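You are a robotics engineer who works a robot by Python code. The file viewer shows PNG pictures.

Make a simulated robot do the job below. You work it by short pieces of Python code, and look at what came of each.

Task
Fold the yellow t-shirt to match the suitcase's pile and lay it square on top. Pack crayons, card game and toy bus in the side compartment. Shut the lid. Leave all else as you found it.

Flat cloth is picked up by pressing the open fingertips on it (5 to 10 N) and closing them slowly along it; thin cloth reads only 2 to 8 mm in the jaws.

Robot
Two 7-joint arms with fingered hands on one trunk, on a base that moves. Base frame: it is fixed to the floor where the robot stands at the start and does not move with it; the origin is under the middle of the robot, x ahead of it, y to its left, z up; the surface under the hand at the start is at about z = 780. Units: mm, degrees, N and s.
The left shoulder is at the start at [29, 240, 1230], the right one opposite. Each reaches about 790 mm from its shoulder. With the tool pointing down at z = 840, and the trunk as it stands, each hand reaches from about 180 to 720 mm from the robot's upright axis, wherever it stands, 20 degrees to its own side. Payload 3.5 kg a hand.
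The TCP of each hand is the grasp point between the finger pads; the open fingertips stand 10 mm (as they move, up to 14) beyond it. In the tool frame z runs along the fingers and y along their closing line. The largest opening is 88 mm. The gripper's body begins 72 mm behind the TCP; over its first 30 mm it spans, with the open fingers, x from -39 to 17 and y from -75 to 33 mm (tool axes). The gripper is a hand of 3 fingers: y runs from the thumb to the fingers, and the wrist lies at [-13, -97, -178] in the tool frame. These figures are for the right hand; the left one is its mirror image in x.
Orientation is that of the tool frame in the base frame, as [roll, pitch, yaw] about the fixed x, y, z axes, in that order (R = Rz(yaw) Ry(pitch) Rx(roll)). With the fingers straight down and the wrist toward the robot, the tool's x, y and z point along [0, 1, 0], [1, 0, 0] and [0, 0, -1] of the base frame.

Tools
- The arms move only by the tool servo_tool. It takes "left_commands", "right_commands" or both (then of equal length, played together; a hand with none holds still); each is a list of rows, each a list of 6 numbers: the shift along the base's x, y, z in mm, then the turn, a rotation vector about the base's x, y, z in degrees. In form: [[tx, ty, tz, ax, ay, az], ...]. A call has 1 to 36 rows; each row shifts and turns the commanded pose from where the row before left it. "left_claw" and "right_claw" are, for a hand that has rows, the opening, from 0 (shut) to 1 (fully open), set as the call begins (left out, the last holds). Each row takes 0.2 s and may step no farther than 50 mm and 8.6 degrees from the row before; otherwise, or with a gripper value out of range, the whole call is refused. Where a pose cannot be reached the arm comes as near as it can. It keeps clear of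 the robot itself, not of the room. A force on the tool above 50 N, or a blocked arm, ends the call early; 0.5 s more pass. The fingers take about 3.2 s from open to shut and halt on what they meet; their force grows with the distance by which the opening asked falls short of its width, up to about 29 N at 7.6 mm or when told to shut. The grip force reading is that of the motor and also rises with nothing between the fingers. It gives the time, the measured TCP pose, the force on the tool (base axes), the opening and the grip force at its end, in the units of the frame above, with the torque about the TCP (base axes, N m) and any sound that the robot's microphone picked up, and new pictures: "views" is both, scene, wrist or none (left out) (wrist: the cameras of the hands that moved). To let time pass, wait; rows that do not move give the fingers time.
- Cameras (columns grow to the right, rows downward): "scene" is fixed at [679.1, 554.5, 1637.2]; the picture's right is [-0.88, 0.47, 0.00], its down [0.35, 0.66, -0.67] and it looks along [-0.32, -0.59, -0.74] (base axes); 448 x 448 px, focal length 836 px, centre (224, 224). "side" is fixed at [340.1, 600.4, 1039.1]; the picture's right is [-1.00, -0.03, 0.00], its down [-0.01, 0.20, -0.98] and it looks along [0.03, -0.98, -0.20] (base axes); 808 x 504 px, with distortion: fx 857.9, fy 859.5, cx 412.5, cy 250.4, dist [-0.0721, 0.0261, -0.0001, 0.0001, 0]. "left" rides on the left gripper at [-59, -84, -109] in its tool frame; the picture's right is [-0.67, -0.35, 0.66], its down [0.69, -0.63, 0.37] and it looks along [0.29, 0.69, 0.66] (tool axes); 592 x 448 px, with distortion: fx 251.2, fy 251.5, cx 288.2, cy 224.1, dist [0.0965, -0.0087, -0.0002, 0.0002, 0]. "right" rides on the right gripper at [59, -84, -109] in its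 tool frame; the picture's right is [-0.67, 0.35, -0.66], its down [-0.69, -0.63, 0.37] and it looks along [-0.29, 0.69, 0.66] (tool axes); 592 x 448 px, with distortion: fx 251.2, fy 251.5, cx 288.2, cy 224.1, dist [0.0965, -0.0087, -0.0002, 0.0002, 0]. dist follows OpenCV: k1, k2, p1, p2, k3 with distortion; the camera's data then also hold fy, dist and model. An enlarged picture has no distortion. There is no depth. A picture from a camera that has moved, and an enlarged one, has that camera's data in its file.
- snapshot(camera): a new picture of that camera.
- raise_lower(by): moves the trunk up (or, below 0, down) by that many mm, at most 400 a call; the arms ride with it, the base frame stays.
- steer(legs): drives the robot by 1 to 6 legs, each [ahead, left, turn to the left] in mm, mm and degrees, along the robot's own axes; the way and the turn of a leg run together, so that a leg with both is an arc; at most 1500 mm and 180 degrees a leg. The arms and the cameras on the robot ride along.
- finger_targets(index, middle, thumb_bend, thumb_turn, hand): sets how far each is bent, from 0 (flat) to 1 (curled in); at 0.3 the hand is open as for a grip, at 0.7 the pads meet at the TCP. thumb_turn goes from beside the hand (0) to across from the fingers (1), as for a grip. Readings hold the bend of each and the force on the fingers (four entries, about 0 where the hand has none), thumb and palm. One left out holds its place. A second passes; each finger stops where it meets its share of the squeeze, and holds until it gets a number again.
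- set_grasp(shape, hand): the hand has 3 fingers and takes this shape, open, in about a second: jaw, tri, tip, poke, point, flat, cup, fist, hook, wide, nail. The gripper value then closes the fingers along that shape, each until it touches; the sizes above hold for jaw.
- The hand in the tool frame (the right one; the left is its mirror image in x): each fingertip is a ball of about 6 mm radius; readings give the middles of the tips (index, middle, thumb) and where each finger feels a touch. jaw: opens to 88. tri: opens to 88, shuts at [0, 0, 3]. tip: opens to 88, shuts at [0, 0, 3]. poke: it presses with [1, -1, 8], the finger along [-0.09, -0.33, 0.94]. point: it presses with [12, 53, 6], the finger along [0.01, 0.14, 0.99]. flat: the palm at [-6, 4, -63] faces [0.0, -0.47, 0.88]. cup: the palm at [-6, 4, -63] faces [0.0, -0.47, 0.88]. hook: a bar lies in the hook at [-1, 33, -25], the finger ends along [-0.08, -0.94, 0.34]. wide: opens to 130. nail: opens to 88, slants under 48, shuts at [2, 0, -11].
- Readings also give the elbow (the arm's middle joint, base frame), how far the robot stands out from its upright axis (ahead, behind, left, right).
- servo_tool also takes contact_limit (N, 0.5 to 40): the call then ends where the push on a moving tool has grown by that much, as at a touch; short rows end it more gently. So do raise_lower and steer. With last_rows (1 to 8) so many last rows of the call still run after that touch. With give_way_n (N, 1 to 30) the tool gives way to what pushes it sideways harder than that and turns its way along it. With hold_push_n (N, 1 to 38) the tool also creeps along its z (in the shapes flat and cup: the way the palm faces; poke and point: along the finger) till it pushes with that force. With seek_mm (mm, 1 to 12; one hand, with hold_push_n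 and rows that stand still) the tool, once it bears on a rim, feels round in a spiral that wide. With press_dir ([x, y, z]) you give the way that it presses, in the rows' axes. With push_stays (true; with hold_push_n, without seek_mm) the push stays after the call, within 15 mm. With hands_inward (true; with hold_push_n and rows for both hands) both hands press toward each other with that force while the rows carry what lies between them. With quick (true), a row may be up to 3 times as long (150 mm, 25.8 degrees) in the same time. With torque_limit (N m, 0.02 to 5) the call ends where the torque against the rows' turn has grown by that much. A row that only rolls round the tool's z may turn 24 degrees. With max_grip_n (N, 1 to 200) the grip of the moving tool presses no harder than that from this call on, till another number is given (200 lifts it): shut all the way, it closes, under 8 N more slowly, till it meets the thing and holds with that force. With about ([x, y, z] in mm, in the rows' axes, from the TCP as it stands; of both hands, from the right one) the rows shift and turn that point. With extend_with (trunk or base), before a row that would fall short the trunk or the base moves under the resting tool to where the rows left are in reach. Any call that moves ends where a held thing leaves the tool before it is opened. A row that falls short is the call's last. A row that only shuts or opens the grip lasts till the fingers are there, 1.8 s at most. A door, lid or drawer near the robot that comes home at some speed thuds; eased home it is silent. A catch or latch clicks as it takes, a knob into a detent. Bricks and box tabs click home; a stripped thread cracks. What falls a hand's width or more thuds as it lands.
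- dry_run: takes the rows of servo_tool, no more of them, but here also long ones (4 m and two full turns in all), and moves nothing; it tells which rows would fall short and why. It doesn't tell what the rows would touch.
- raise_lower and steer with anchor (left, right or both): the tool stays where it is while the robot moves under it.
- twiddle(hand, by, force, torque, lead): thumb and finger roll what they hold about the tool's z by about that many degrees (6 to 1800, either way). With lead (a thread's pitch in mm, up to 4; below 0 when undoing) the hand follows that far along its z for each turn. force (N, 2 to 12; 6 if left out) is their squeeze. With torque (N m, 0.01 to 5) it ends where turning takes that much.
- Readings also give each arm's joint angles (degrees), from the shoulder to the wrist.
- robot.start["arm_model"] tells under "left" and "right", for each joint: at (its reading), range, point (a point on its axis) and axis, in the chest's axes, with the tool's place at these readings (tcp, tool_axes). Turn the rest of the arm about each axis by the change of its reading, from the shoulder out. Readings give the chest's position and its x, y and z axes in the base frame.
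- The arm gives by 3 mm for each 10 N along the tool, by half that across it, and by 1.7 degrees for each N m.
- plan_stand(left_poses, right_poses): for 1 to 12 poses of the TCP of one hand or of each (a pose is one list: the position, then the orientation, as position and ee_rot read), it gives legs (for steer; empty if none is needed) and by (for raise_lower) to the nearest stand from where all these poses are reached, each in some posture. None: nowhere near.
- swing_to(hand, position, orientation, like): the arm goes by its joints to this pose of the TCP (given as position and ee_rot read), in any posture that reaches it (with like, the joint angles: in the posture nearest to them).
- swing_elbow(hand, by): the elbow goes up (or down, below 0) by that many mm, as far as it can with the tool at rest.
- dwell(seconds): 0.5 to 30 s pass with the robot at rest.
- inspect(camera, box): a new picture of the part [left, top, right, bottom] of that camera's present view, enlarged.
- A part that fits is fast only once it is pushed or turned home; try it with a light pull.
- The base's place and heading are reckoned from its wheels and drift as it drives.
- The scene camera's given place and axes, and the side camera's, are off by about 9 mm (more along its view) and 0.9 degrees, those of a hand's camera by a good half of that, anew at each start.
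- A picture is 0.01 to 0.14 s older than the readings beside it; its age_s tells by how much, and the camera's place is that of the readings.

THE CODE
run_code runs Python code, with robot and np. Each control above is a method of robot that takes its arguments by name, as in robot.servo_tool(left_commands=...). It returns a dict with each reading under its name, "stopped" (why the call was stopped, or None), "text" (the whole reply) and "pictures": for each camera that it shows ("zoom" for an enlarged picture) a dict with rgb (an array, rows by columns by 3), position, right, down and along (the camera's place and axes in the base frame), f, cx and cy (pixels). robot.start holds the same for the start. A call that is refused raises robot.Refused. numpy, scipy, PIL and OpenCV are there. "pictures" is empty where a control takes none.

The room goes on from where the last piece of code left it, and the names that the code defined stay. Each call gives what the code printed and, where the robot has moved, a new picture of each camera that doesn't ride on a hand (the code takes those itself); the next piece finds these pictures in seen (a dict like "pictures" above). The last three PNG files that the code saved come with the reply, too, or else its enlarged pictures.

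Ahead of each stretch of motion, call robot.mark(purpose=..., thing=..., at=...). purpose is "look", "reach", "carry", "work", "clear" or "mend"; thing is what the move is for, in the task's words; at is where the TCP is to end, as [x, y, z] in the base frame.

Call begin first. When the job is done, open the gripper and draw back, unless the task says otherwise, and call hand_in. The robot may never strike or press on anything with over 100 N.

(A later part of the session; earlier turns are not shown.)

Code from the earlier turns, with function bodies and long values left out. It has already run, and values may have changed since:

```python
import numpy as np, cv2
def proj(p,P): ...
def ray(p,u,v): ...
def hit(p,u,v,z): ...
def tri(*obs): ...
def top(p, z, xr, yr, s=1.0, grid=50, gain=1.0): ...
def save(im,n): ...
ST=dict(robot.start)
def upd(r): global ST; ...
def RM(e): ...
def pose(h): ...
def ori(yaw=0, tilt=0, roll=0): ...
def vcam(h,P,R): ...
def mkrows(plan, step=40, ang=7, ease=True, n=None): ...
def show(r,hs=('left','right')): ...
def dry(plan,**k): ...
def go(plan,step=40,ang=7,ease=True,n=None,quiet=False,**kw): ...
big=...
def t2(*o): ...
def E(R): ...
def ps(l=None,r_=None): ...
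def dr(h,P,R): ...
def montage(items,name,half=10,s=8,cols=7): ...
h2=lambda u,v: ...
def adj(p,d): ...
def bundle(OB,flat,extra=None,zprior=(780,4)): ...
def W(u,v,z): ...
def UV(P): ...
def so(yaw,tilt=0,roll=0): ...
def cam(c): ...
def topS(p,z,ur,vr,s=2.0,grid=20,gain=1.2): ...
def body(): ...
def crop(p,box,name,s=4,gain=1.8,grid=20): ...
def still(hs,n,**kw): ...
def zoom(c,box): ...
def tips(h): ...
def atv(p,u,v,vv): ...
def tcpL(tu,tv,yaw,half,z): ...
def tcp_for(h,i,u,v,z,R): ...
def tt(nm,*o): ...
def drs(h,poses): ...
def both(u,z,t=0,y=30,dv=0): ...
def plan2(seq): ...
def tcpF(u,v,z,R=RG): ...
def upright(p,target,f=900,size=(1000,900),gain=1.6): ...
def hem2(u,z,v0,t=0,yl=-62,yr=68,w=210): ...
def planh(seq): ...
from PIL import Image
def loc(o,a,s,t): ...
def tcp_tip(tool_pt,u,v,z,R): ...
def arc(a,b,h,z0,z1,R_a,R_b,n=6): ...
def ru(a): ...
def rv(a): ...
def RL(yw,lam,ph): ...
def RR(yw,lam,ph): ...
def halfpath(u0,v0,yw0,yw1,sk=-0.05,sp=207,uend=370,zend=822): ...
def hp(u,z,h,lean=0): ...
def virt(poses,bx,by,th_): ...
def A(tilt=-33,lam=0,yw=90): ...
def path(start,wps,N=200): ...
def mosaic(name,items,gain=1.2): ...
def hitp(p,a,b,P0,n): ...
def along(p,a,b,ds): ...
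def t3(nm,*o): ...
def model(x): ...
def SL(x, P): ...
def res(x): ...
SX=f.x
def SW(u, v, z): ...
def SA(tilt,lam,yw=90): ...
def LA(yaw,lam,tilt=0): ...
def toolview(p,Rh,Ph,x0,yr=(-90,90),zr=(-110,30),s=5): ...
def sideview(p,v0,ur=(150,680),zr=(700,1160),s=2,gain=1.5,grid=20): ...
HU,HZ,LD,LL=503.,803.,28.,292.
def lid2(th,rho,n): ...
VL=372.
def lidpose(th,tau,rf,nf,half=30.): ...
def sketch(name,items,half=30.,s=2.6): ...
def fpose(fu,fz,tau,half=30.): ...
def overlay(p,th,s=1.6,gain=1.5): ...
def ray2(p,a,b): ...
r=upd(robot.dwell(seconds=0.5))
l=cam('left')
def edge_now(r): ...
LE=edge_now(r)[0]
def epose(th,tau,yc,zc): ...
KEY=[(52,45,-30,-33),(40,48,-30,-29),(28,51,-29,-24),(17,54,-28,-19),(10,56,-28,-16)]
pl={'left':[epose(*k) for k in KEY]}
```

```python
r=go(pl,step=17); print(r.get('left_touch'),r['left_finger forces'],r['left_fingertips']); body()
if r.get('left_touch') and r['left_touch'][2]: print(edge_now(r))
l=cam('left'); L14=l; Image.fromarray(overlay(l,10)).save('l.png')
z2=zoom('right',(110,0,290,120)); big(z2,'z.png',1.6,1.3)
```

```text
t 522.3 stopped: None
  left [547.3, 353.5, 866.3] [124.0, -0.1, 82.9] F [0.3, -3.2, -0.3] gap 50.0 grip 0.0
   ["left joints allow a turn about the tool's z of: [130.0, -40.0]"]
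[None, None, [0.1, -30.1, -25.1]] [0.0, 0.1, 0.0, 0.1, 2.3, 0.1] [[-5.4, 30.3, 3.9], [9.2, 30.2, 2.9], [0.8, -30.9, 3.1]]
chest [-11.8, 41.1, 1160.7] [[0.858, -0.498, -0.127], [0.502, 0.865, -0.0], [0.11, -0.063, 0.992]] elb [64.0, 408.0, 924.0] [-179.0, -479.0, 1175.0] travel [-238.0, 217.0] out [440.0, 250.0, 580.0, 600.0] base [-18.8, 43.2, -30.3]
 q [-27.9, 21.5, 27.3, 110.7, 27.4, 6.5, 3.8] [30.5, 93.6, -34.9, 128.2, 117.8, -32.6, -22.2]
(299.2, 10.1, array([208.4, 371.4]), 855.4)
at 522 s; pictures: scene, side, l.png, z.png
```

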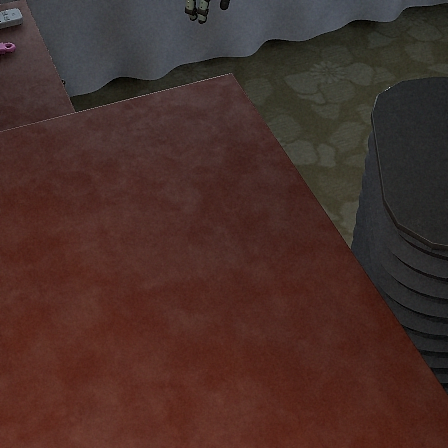

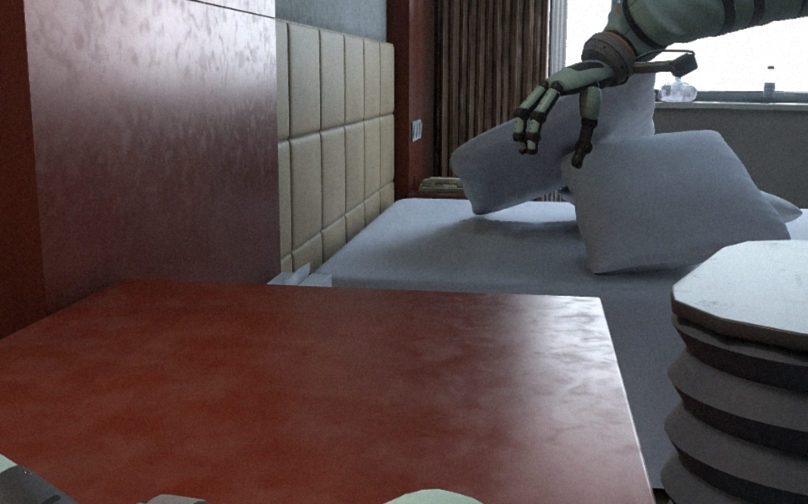

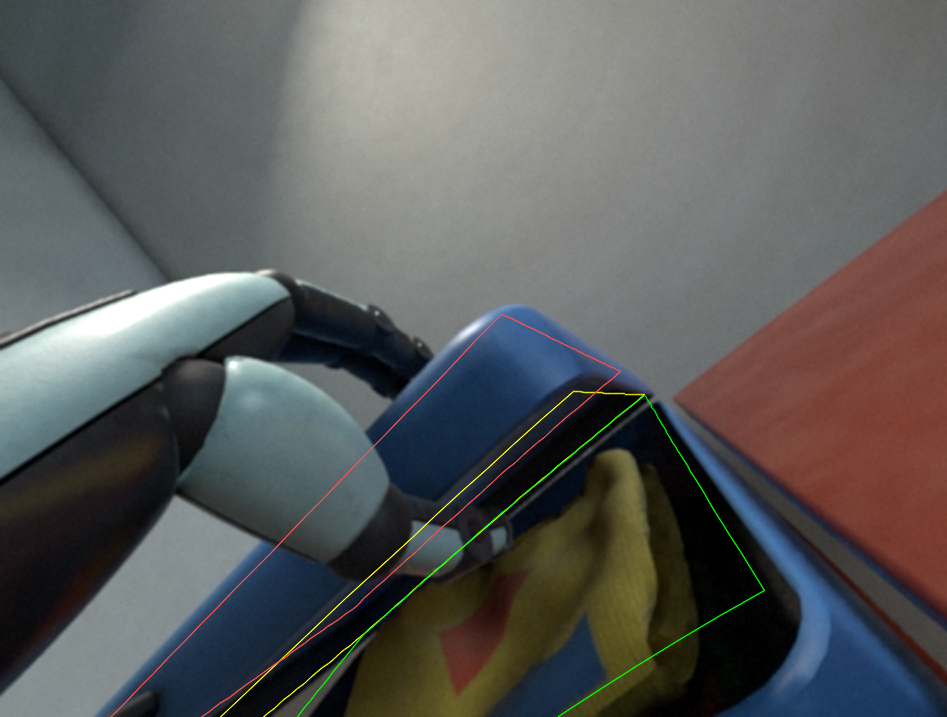

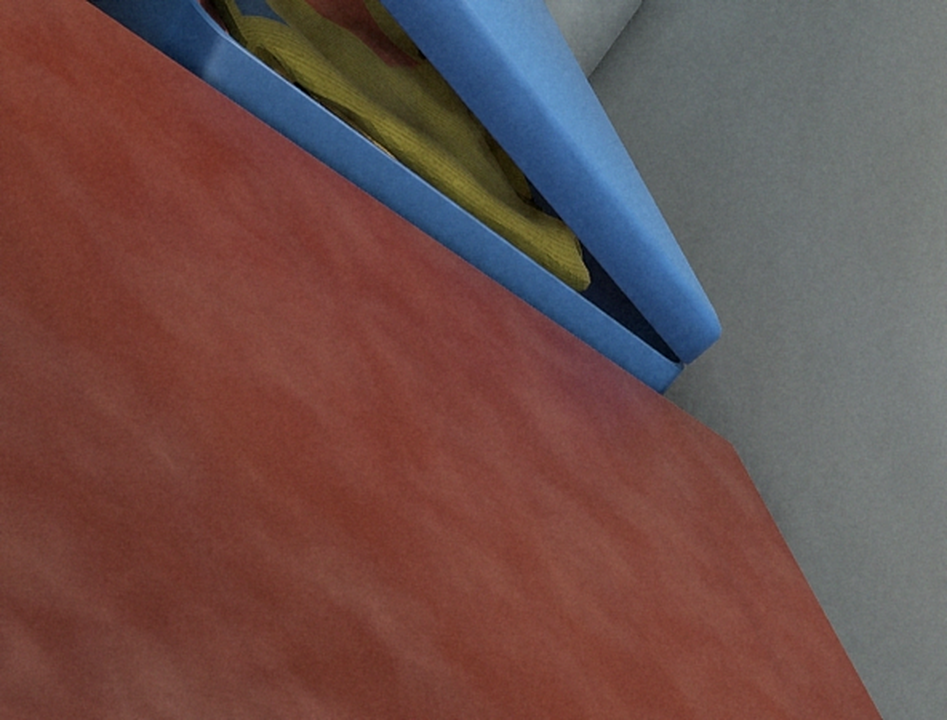

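```python
Rl=so(SX[4],56,0)
def thumb_at(u_,z_,R_=None):
    R_=R_ or Rl
    return SW(u_,VL,z_)-R_.apply([0,-30.9,3.1]),R_
def tipnow():
    P,R=pose('left'); return [np.r_[SL(SX,P+R.apply(t)),(P+R.apply(t))[2]].round(1).tolist() for t in ST['left_fingertips']]
print(tipnow())
r=go({'left':[thumb_at(220,823),thumb_at(210,812)]},step=5); print(r.get('left_touch'),r['left_finger forces'],tipnow())
if r.get('left_touch') and r['left_touch'][2]: print(edge_now(r))
l=cam('left'); L15=l; z3=zoom('left',(200,220,440,440)); big(z3,'z.png',1.8,1.8)
Image.fromarray(sideview(l,372,(160,260),(770,880),8,2.0,10)).save('a.png')
```

```text
[[266.3, 366.0, 889.2], [265.3, 380.6, 889.7], [231.3, 372.2, 839.0]]
t 524.4 stopped: None
  left [526.4, 356.9, 840.1] [124.0, -0.1, 82.4] F [2.0, -4.0, -0.7] gap 50.0 grip 0.1
   ["left joints allow a turn about the tool's z of: [130.0, -30.0]"]
[None, None, [-0.2, -28.3, -6.8]] [0.0, 0.0, 0.0, 0.0, 1.6, 0.1] [[245.0, 366.6, 863.0], [244.2, 381.2, 863.5], [210.2, 372.7, 812.5]]
(300.1, 3.3, array([203.4, 372. ]), 820.4)
at 524 s; pictures: scene, side, z.png, a.png
```

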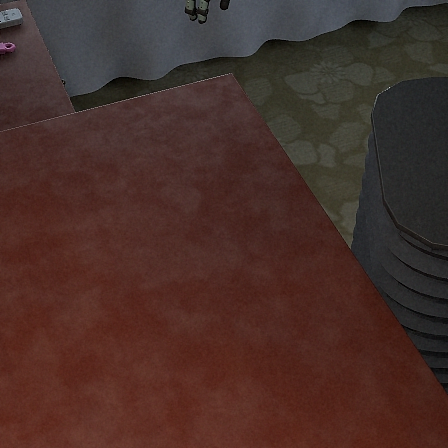

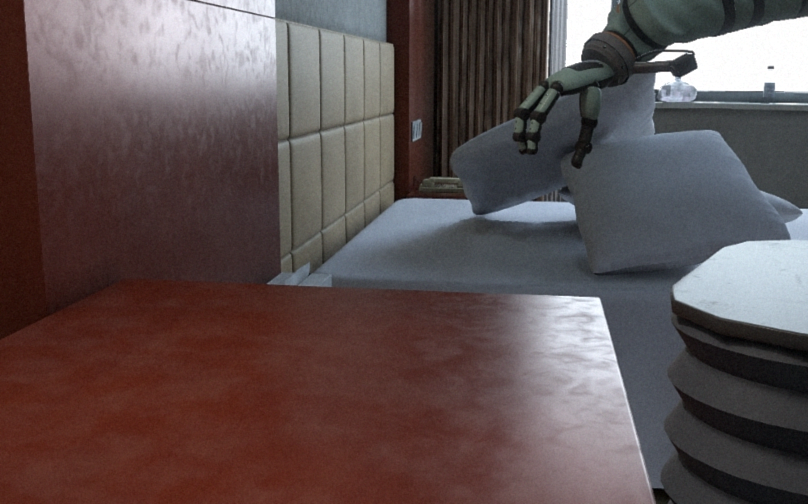

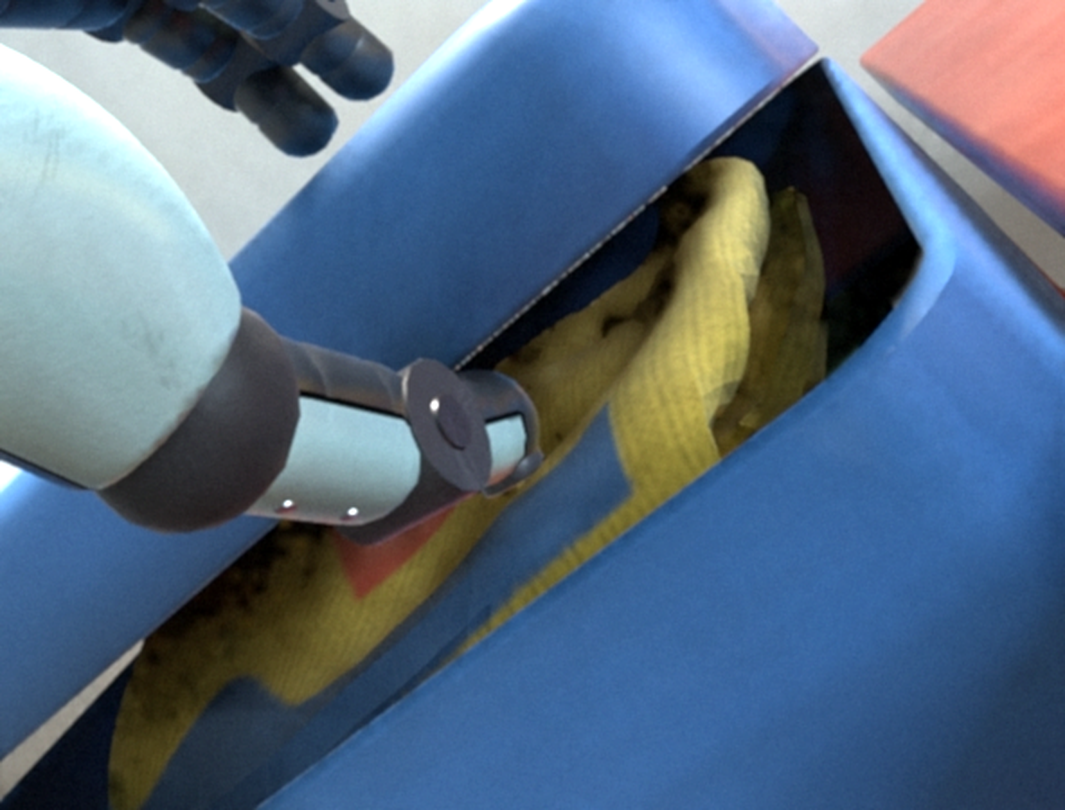

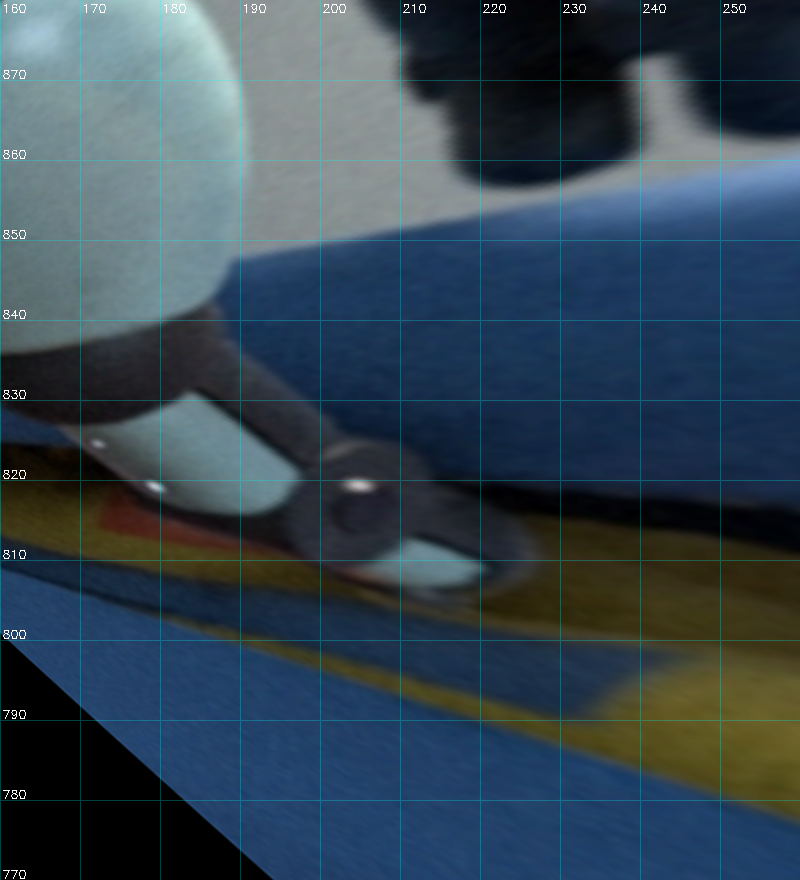

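```python
r=go({'left':[thumb_at(205.5,806),thumb_at(201,803.5),thumb_at(198.5,800.5),thumb_at(196.5,797.5),thumb_at(194,795)]},step=2.2,ease=False); print(r.get('left_touch'),r['left_finger forces'],tipnow())
print(r['text'][-400:])
l=cam('left'); L16=l; big(l,'l.png',1.6,1.6)
z2=zoom('right',(110,0,290,120)); big(z2,'z.png',1.6,1.3)
Image.fromarray(sideview(l,372,(160,260),(770,880),8,2.0,10)).save('a.png')
```

```text
t 527.8 stopped: None
  left [510.3, 359.7, 822.0] [124.1, -0.1, 82.3] F [1.3, -4.2, 1.9] gap 48.6 grip 0.0
   ["left joints allow a turn about the tool's z of: [140.0, -30.0]", 'heard: thud']
None [0.0, 0.0, 0.0, 0.0, 0.0, 0.1] [[228.7, 367.2, 844.9], [228.0, 381.9, 845.4], [193.0, 373.6, 795.5]]
128.2, 117.8, -32.6, -22.2]
right_elbow: [-179.0, -479.0, 1175.0]
left joints allow a turn about the tool's z of: [140.0, -30.0]
trunk travel left (down, up): [-238.0, 217.0]
robot x, y, heading: [-18.8, 43.2, -30.3]
stands out: [440.0, 250.0, 560.0, 600.0]
chest position: [-12.1, 40.9, 1160.7]
chest axes: [[0.8582, -0.4975, -0.1265], [0.5016, 0.8651, 0.0002], [0.1093, -0.0636, 0.992]]
heard: thud
at 528 s; pictures: scene, side, l.png, z.png, a.png
```

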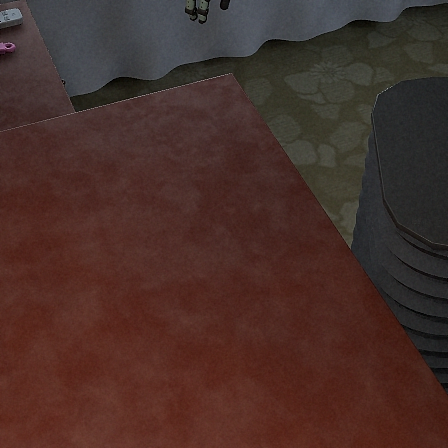

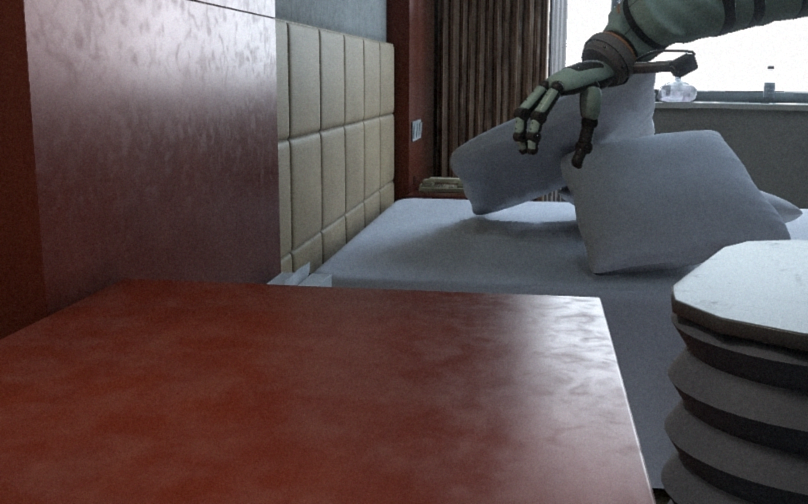

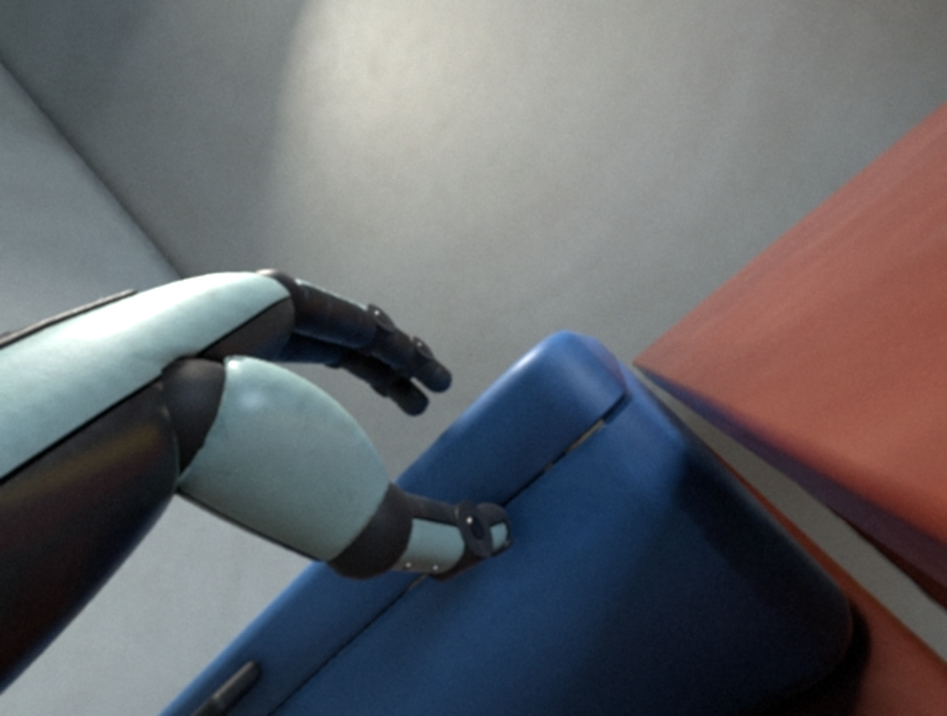

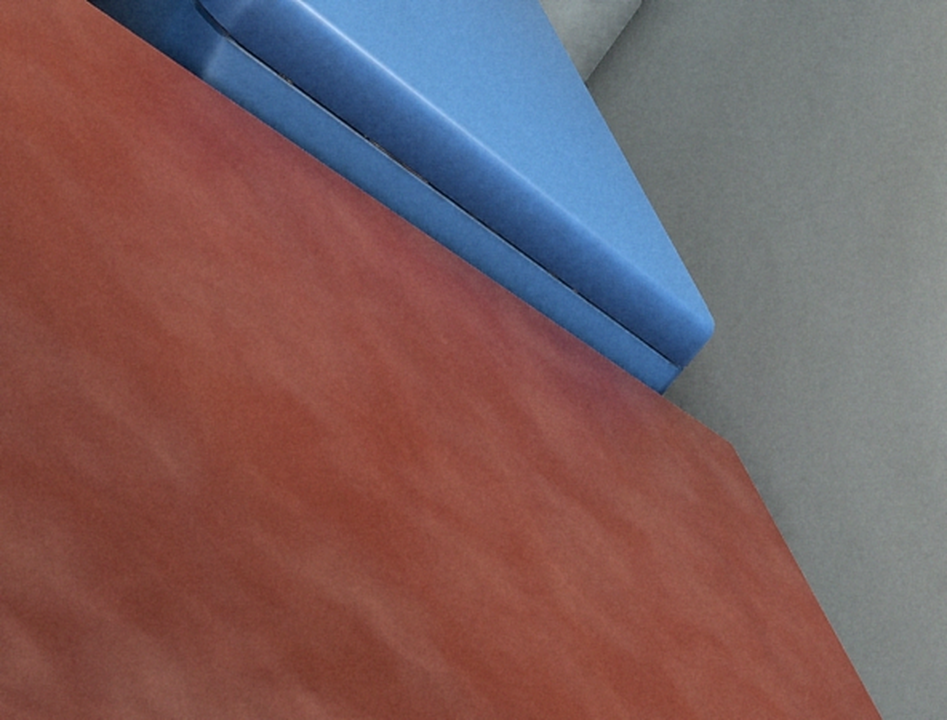

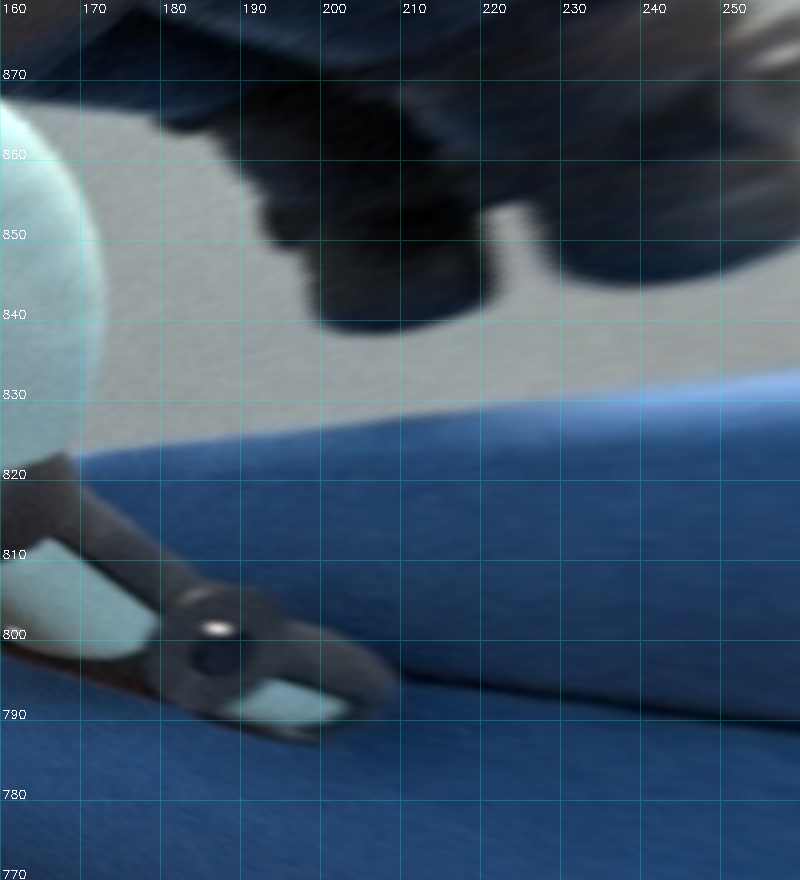

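```python
zb=zoom('left',(300,190,420,320)); 
robot.mark(purpose='work',thing='lid',at=fpose(229,832,44)[0].round().tolist())
r=go({'left':[fpose(229,839,44)]},step=5,ang=4,ease=False); print(r.get('left_touch'),tipnow())
r=upd(robot.servo_tool(left_commands=[[0,0,-2.5,0,0,0]]*6,contact_limit=7)); show(r,['left']); print(r.get('left_touch'),r['left_finger forces'],tipnow())
z4=zoom('right',(110,0,290,120)); l=cam('left')
mosaic('z.png',[(z2,1.4,0,0),(z4,1.4,830,0)],1.4); big(l,'l.png',1.6,1.6)
```

```text
t 528.8 stopped: None
  left [507.5, 358.8, 820.6] [135.8, 0.3, 82.8] F [0.6, -3.0, 0.8] gap 48.6 grip 0.0
   ["left joints allow a turn about the tool's z of: [130.0, -30.0]"]
None [[230.4, 366.3, 839.0], [229.5, 380.9, 839.5], [185.3, 372.0, 797.8]]
t 530.7 stopped: stopped in row 6 (left hand): the force on the tool changed by as much as was asked; the commanded pose now lies on the row's line, as far along as the tool got
  left [507.2, 358.9, 811.3] [135.1, 0.3, 82.7] F [1.1, -4.2, 5.3] gap 48.9 grip 0.0
   ["left joints allow a turn about the tool's z of: [140.0, -30.0]", "stopped in row 6 (left hand): the force on the tool changed by as much as was asked; the commanded pose now lies on the row's line, as far along as the tool got"]
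[[-6.1, 26.8, 6.1], [11.0, 29.9, 8.8], None] [1.1, 2.5, 0.0, 0.1, 0.0, 0.0] [[229.2, 366.4, 830.7], [228.6, 380.0, 830.9], [185.3, 372.1, 788.2]]
at 531 s; pictures: scene, side, z.png, l.png
```

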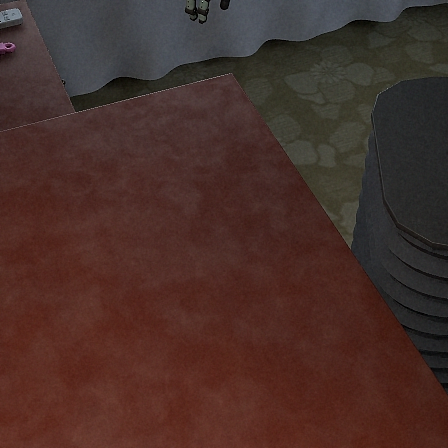

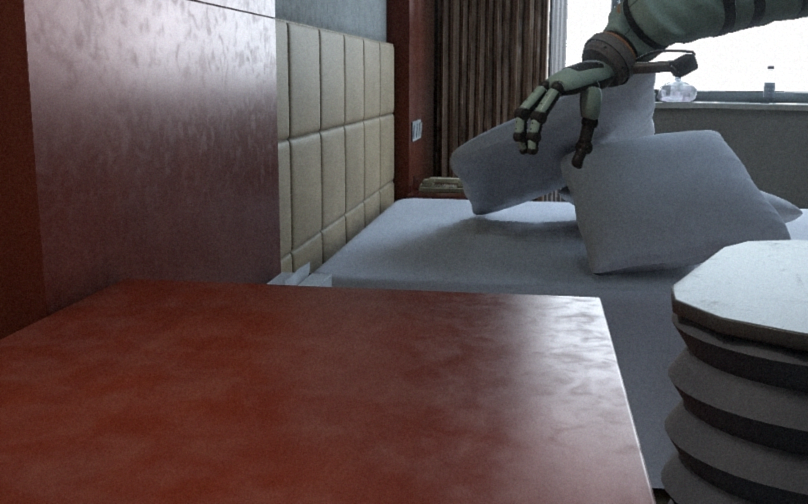

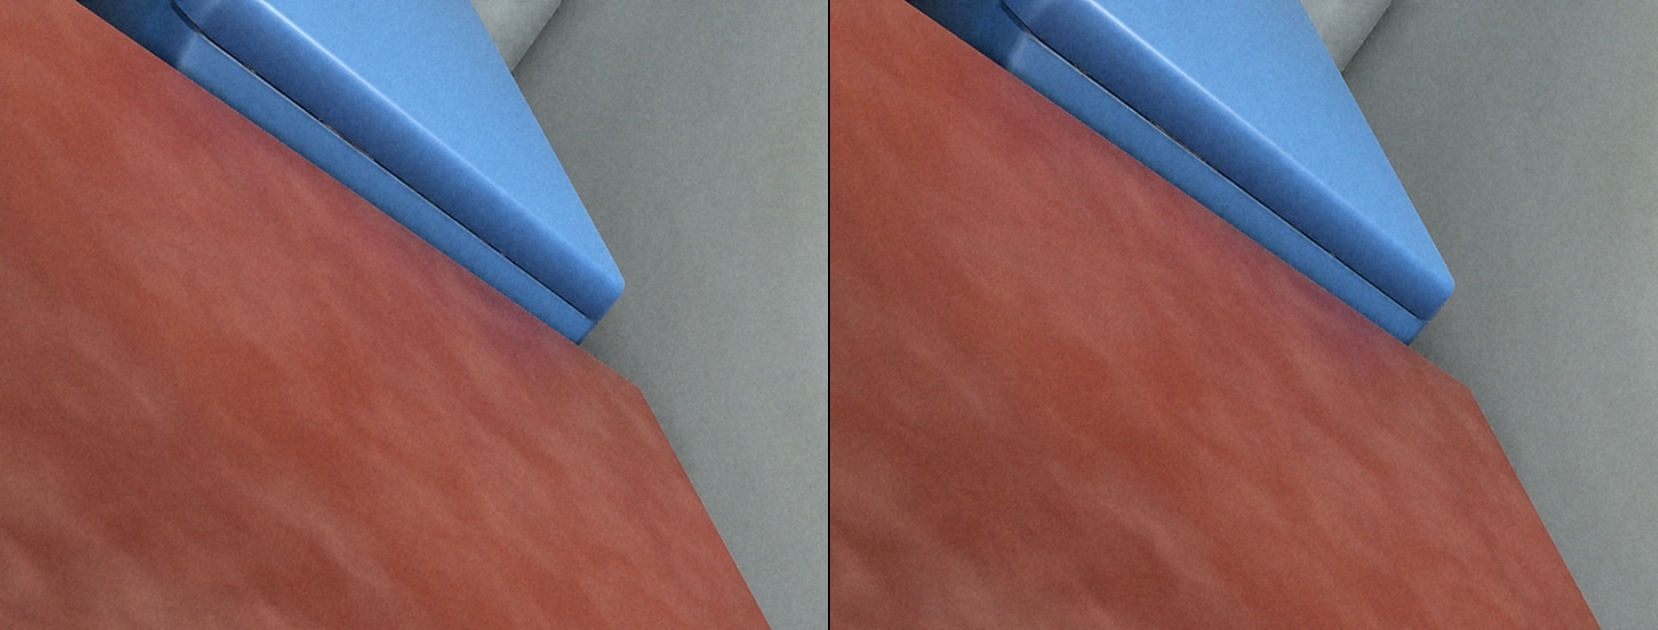

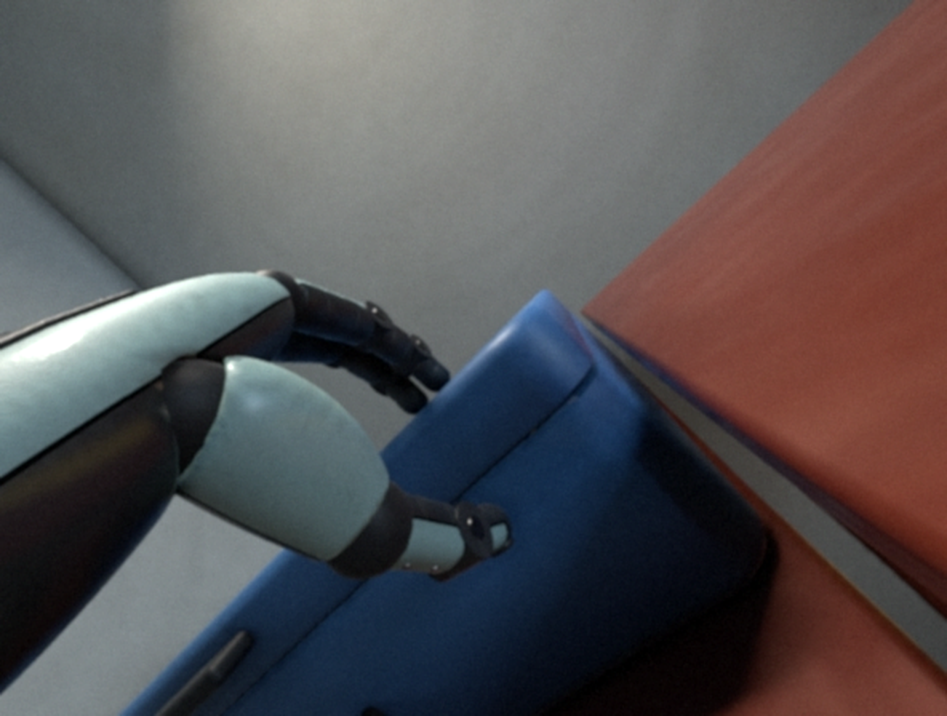

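```python
Pend=SW(150,340,960)
robot.mark(purpose='clear',thing='lid',at=Pend.round().tolist())
P,R=pose('left')
pl={'left':[(P+[-12,0,40],R),(Pend,so(5,22,0))]}
d=dry(pl)
r=go(pl,step=30,left_claw=1.0); body()
l=cam('left'); big(l,'l.png',1.6,1.5)
rp=cam('right'); big(rp,'rp.png',1.6,1.3)
show(ST)
```

```text
left hand would fall short: row 5, 6 (row 5: joint 4 at its end (1 is at the shoulder); short by 7.0 mm and 1.0 degrees; the last pose is in reach with the trunk moved by 50.0 mm; with extend_with the robot looks for a place from which the rows are in reach)
left fingertips at the last pose, as now bent (base frame): [[477.0, 329.0, 966.0], [478.0, 343.0, 967.0], [420.0, 335.0, 945.0]]
t 532.4 stopped: None
  left [460.6, 343.3, 934.8] [153.5, 0.0, 87.7] F [1.3, -1.4, 0.9] gap 86.9 grip 0.1
   ['left hand out of reach, approached as far as the arm can: row 6 (row 6: joint 4 at its end (1 is at the shoulder); short by 9.0 mm and 2.0 degrees)', "left joints allow a turn about the tool's z of: [30.0, 0.0]"]
chest [-12.0, 41.5, 1160.6] [[0.858, -0.498, -0.126], [0.501, 0.865, -0.0], [0.11, -0.063, 0.992]] elb [35.0, 480.0, 1014.0] [-179.0, -479.0, 1175.0] travel [-237.0, 217.0] out [440.0, 250.0, 540.0, 600.0] base [-18.8, 43.2, -30.3]
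 q [-45.2, 34.3, 37.8, 144.0, 36.2, -53.1, 52.7] [30.5, 93.6, -34.9, 128.2, 117.8, -32.6, -22.2]
t 532.4 stopped: None
  left [460.6, 343.3, 934.8] [153.5, 0.0, 87.7] F [1.3, -1.4, 0.9] gap 86.9 grip 0.1
  right [211.8, -352.4, 960.7] [165.2, 0.2, 119.8] F [-1.3, -0.1, -0.5] gap 55.1 grip 0.1
   ['left hand out of reach, approached as far as the arm can: row 6 (row 6: joint 4 at its end (1 is at the shoulder); short by 9.0 mm and 2.0 degrees)', "left joints allow a turn about the tool's z of: [30.0, 0.0]"]
at 532 s; pictures: scene, side, l.png, rp.png
```

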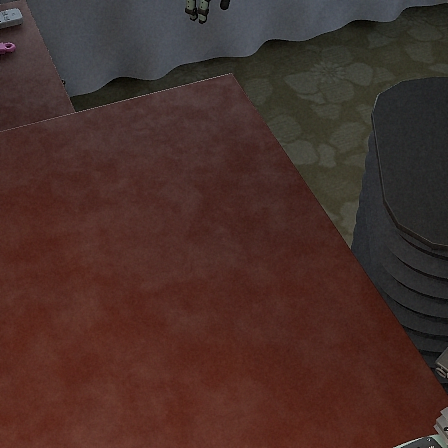

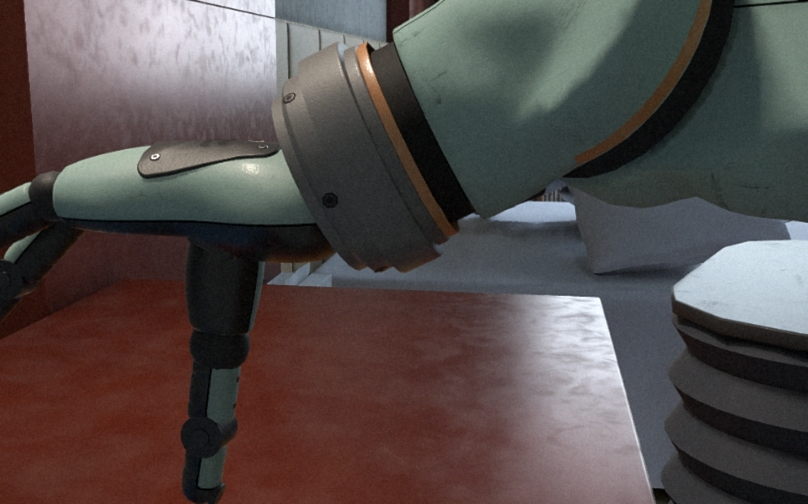

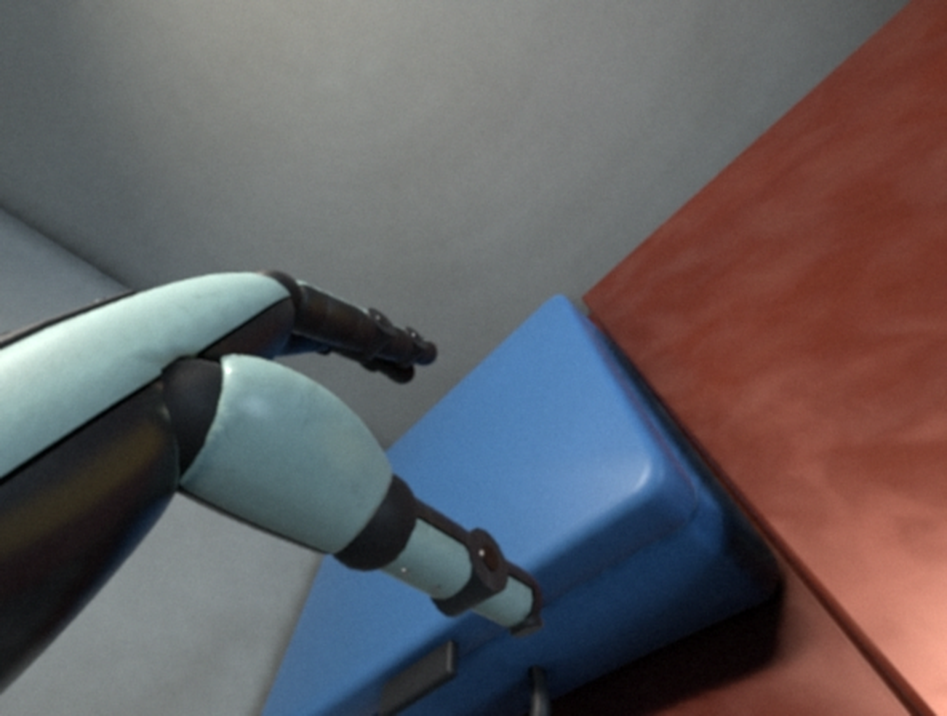

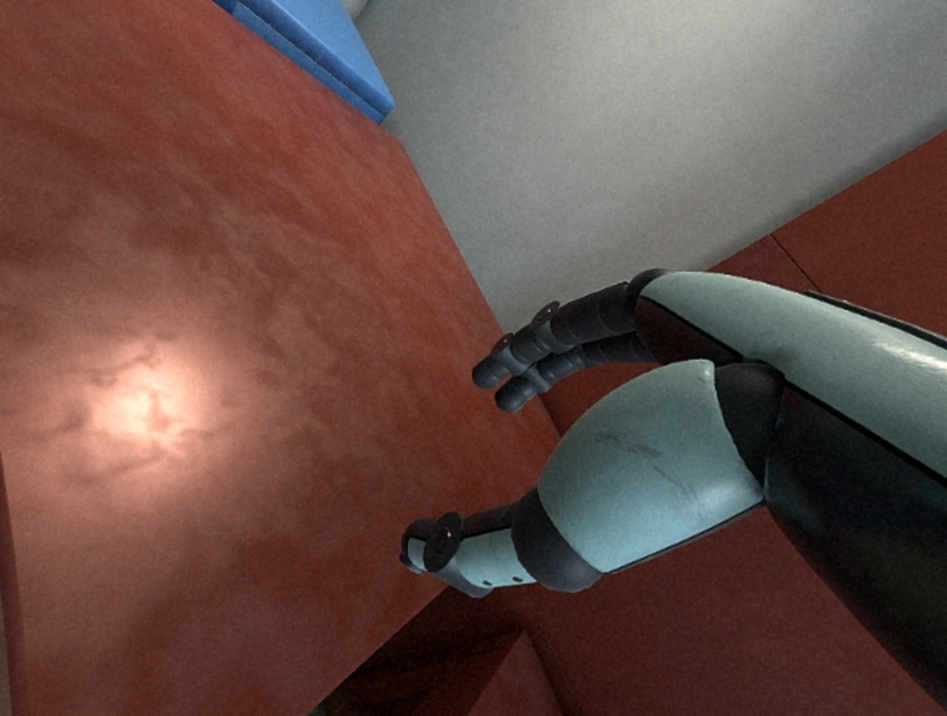

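Request:
hand_in()

```text
Handed in.
```

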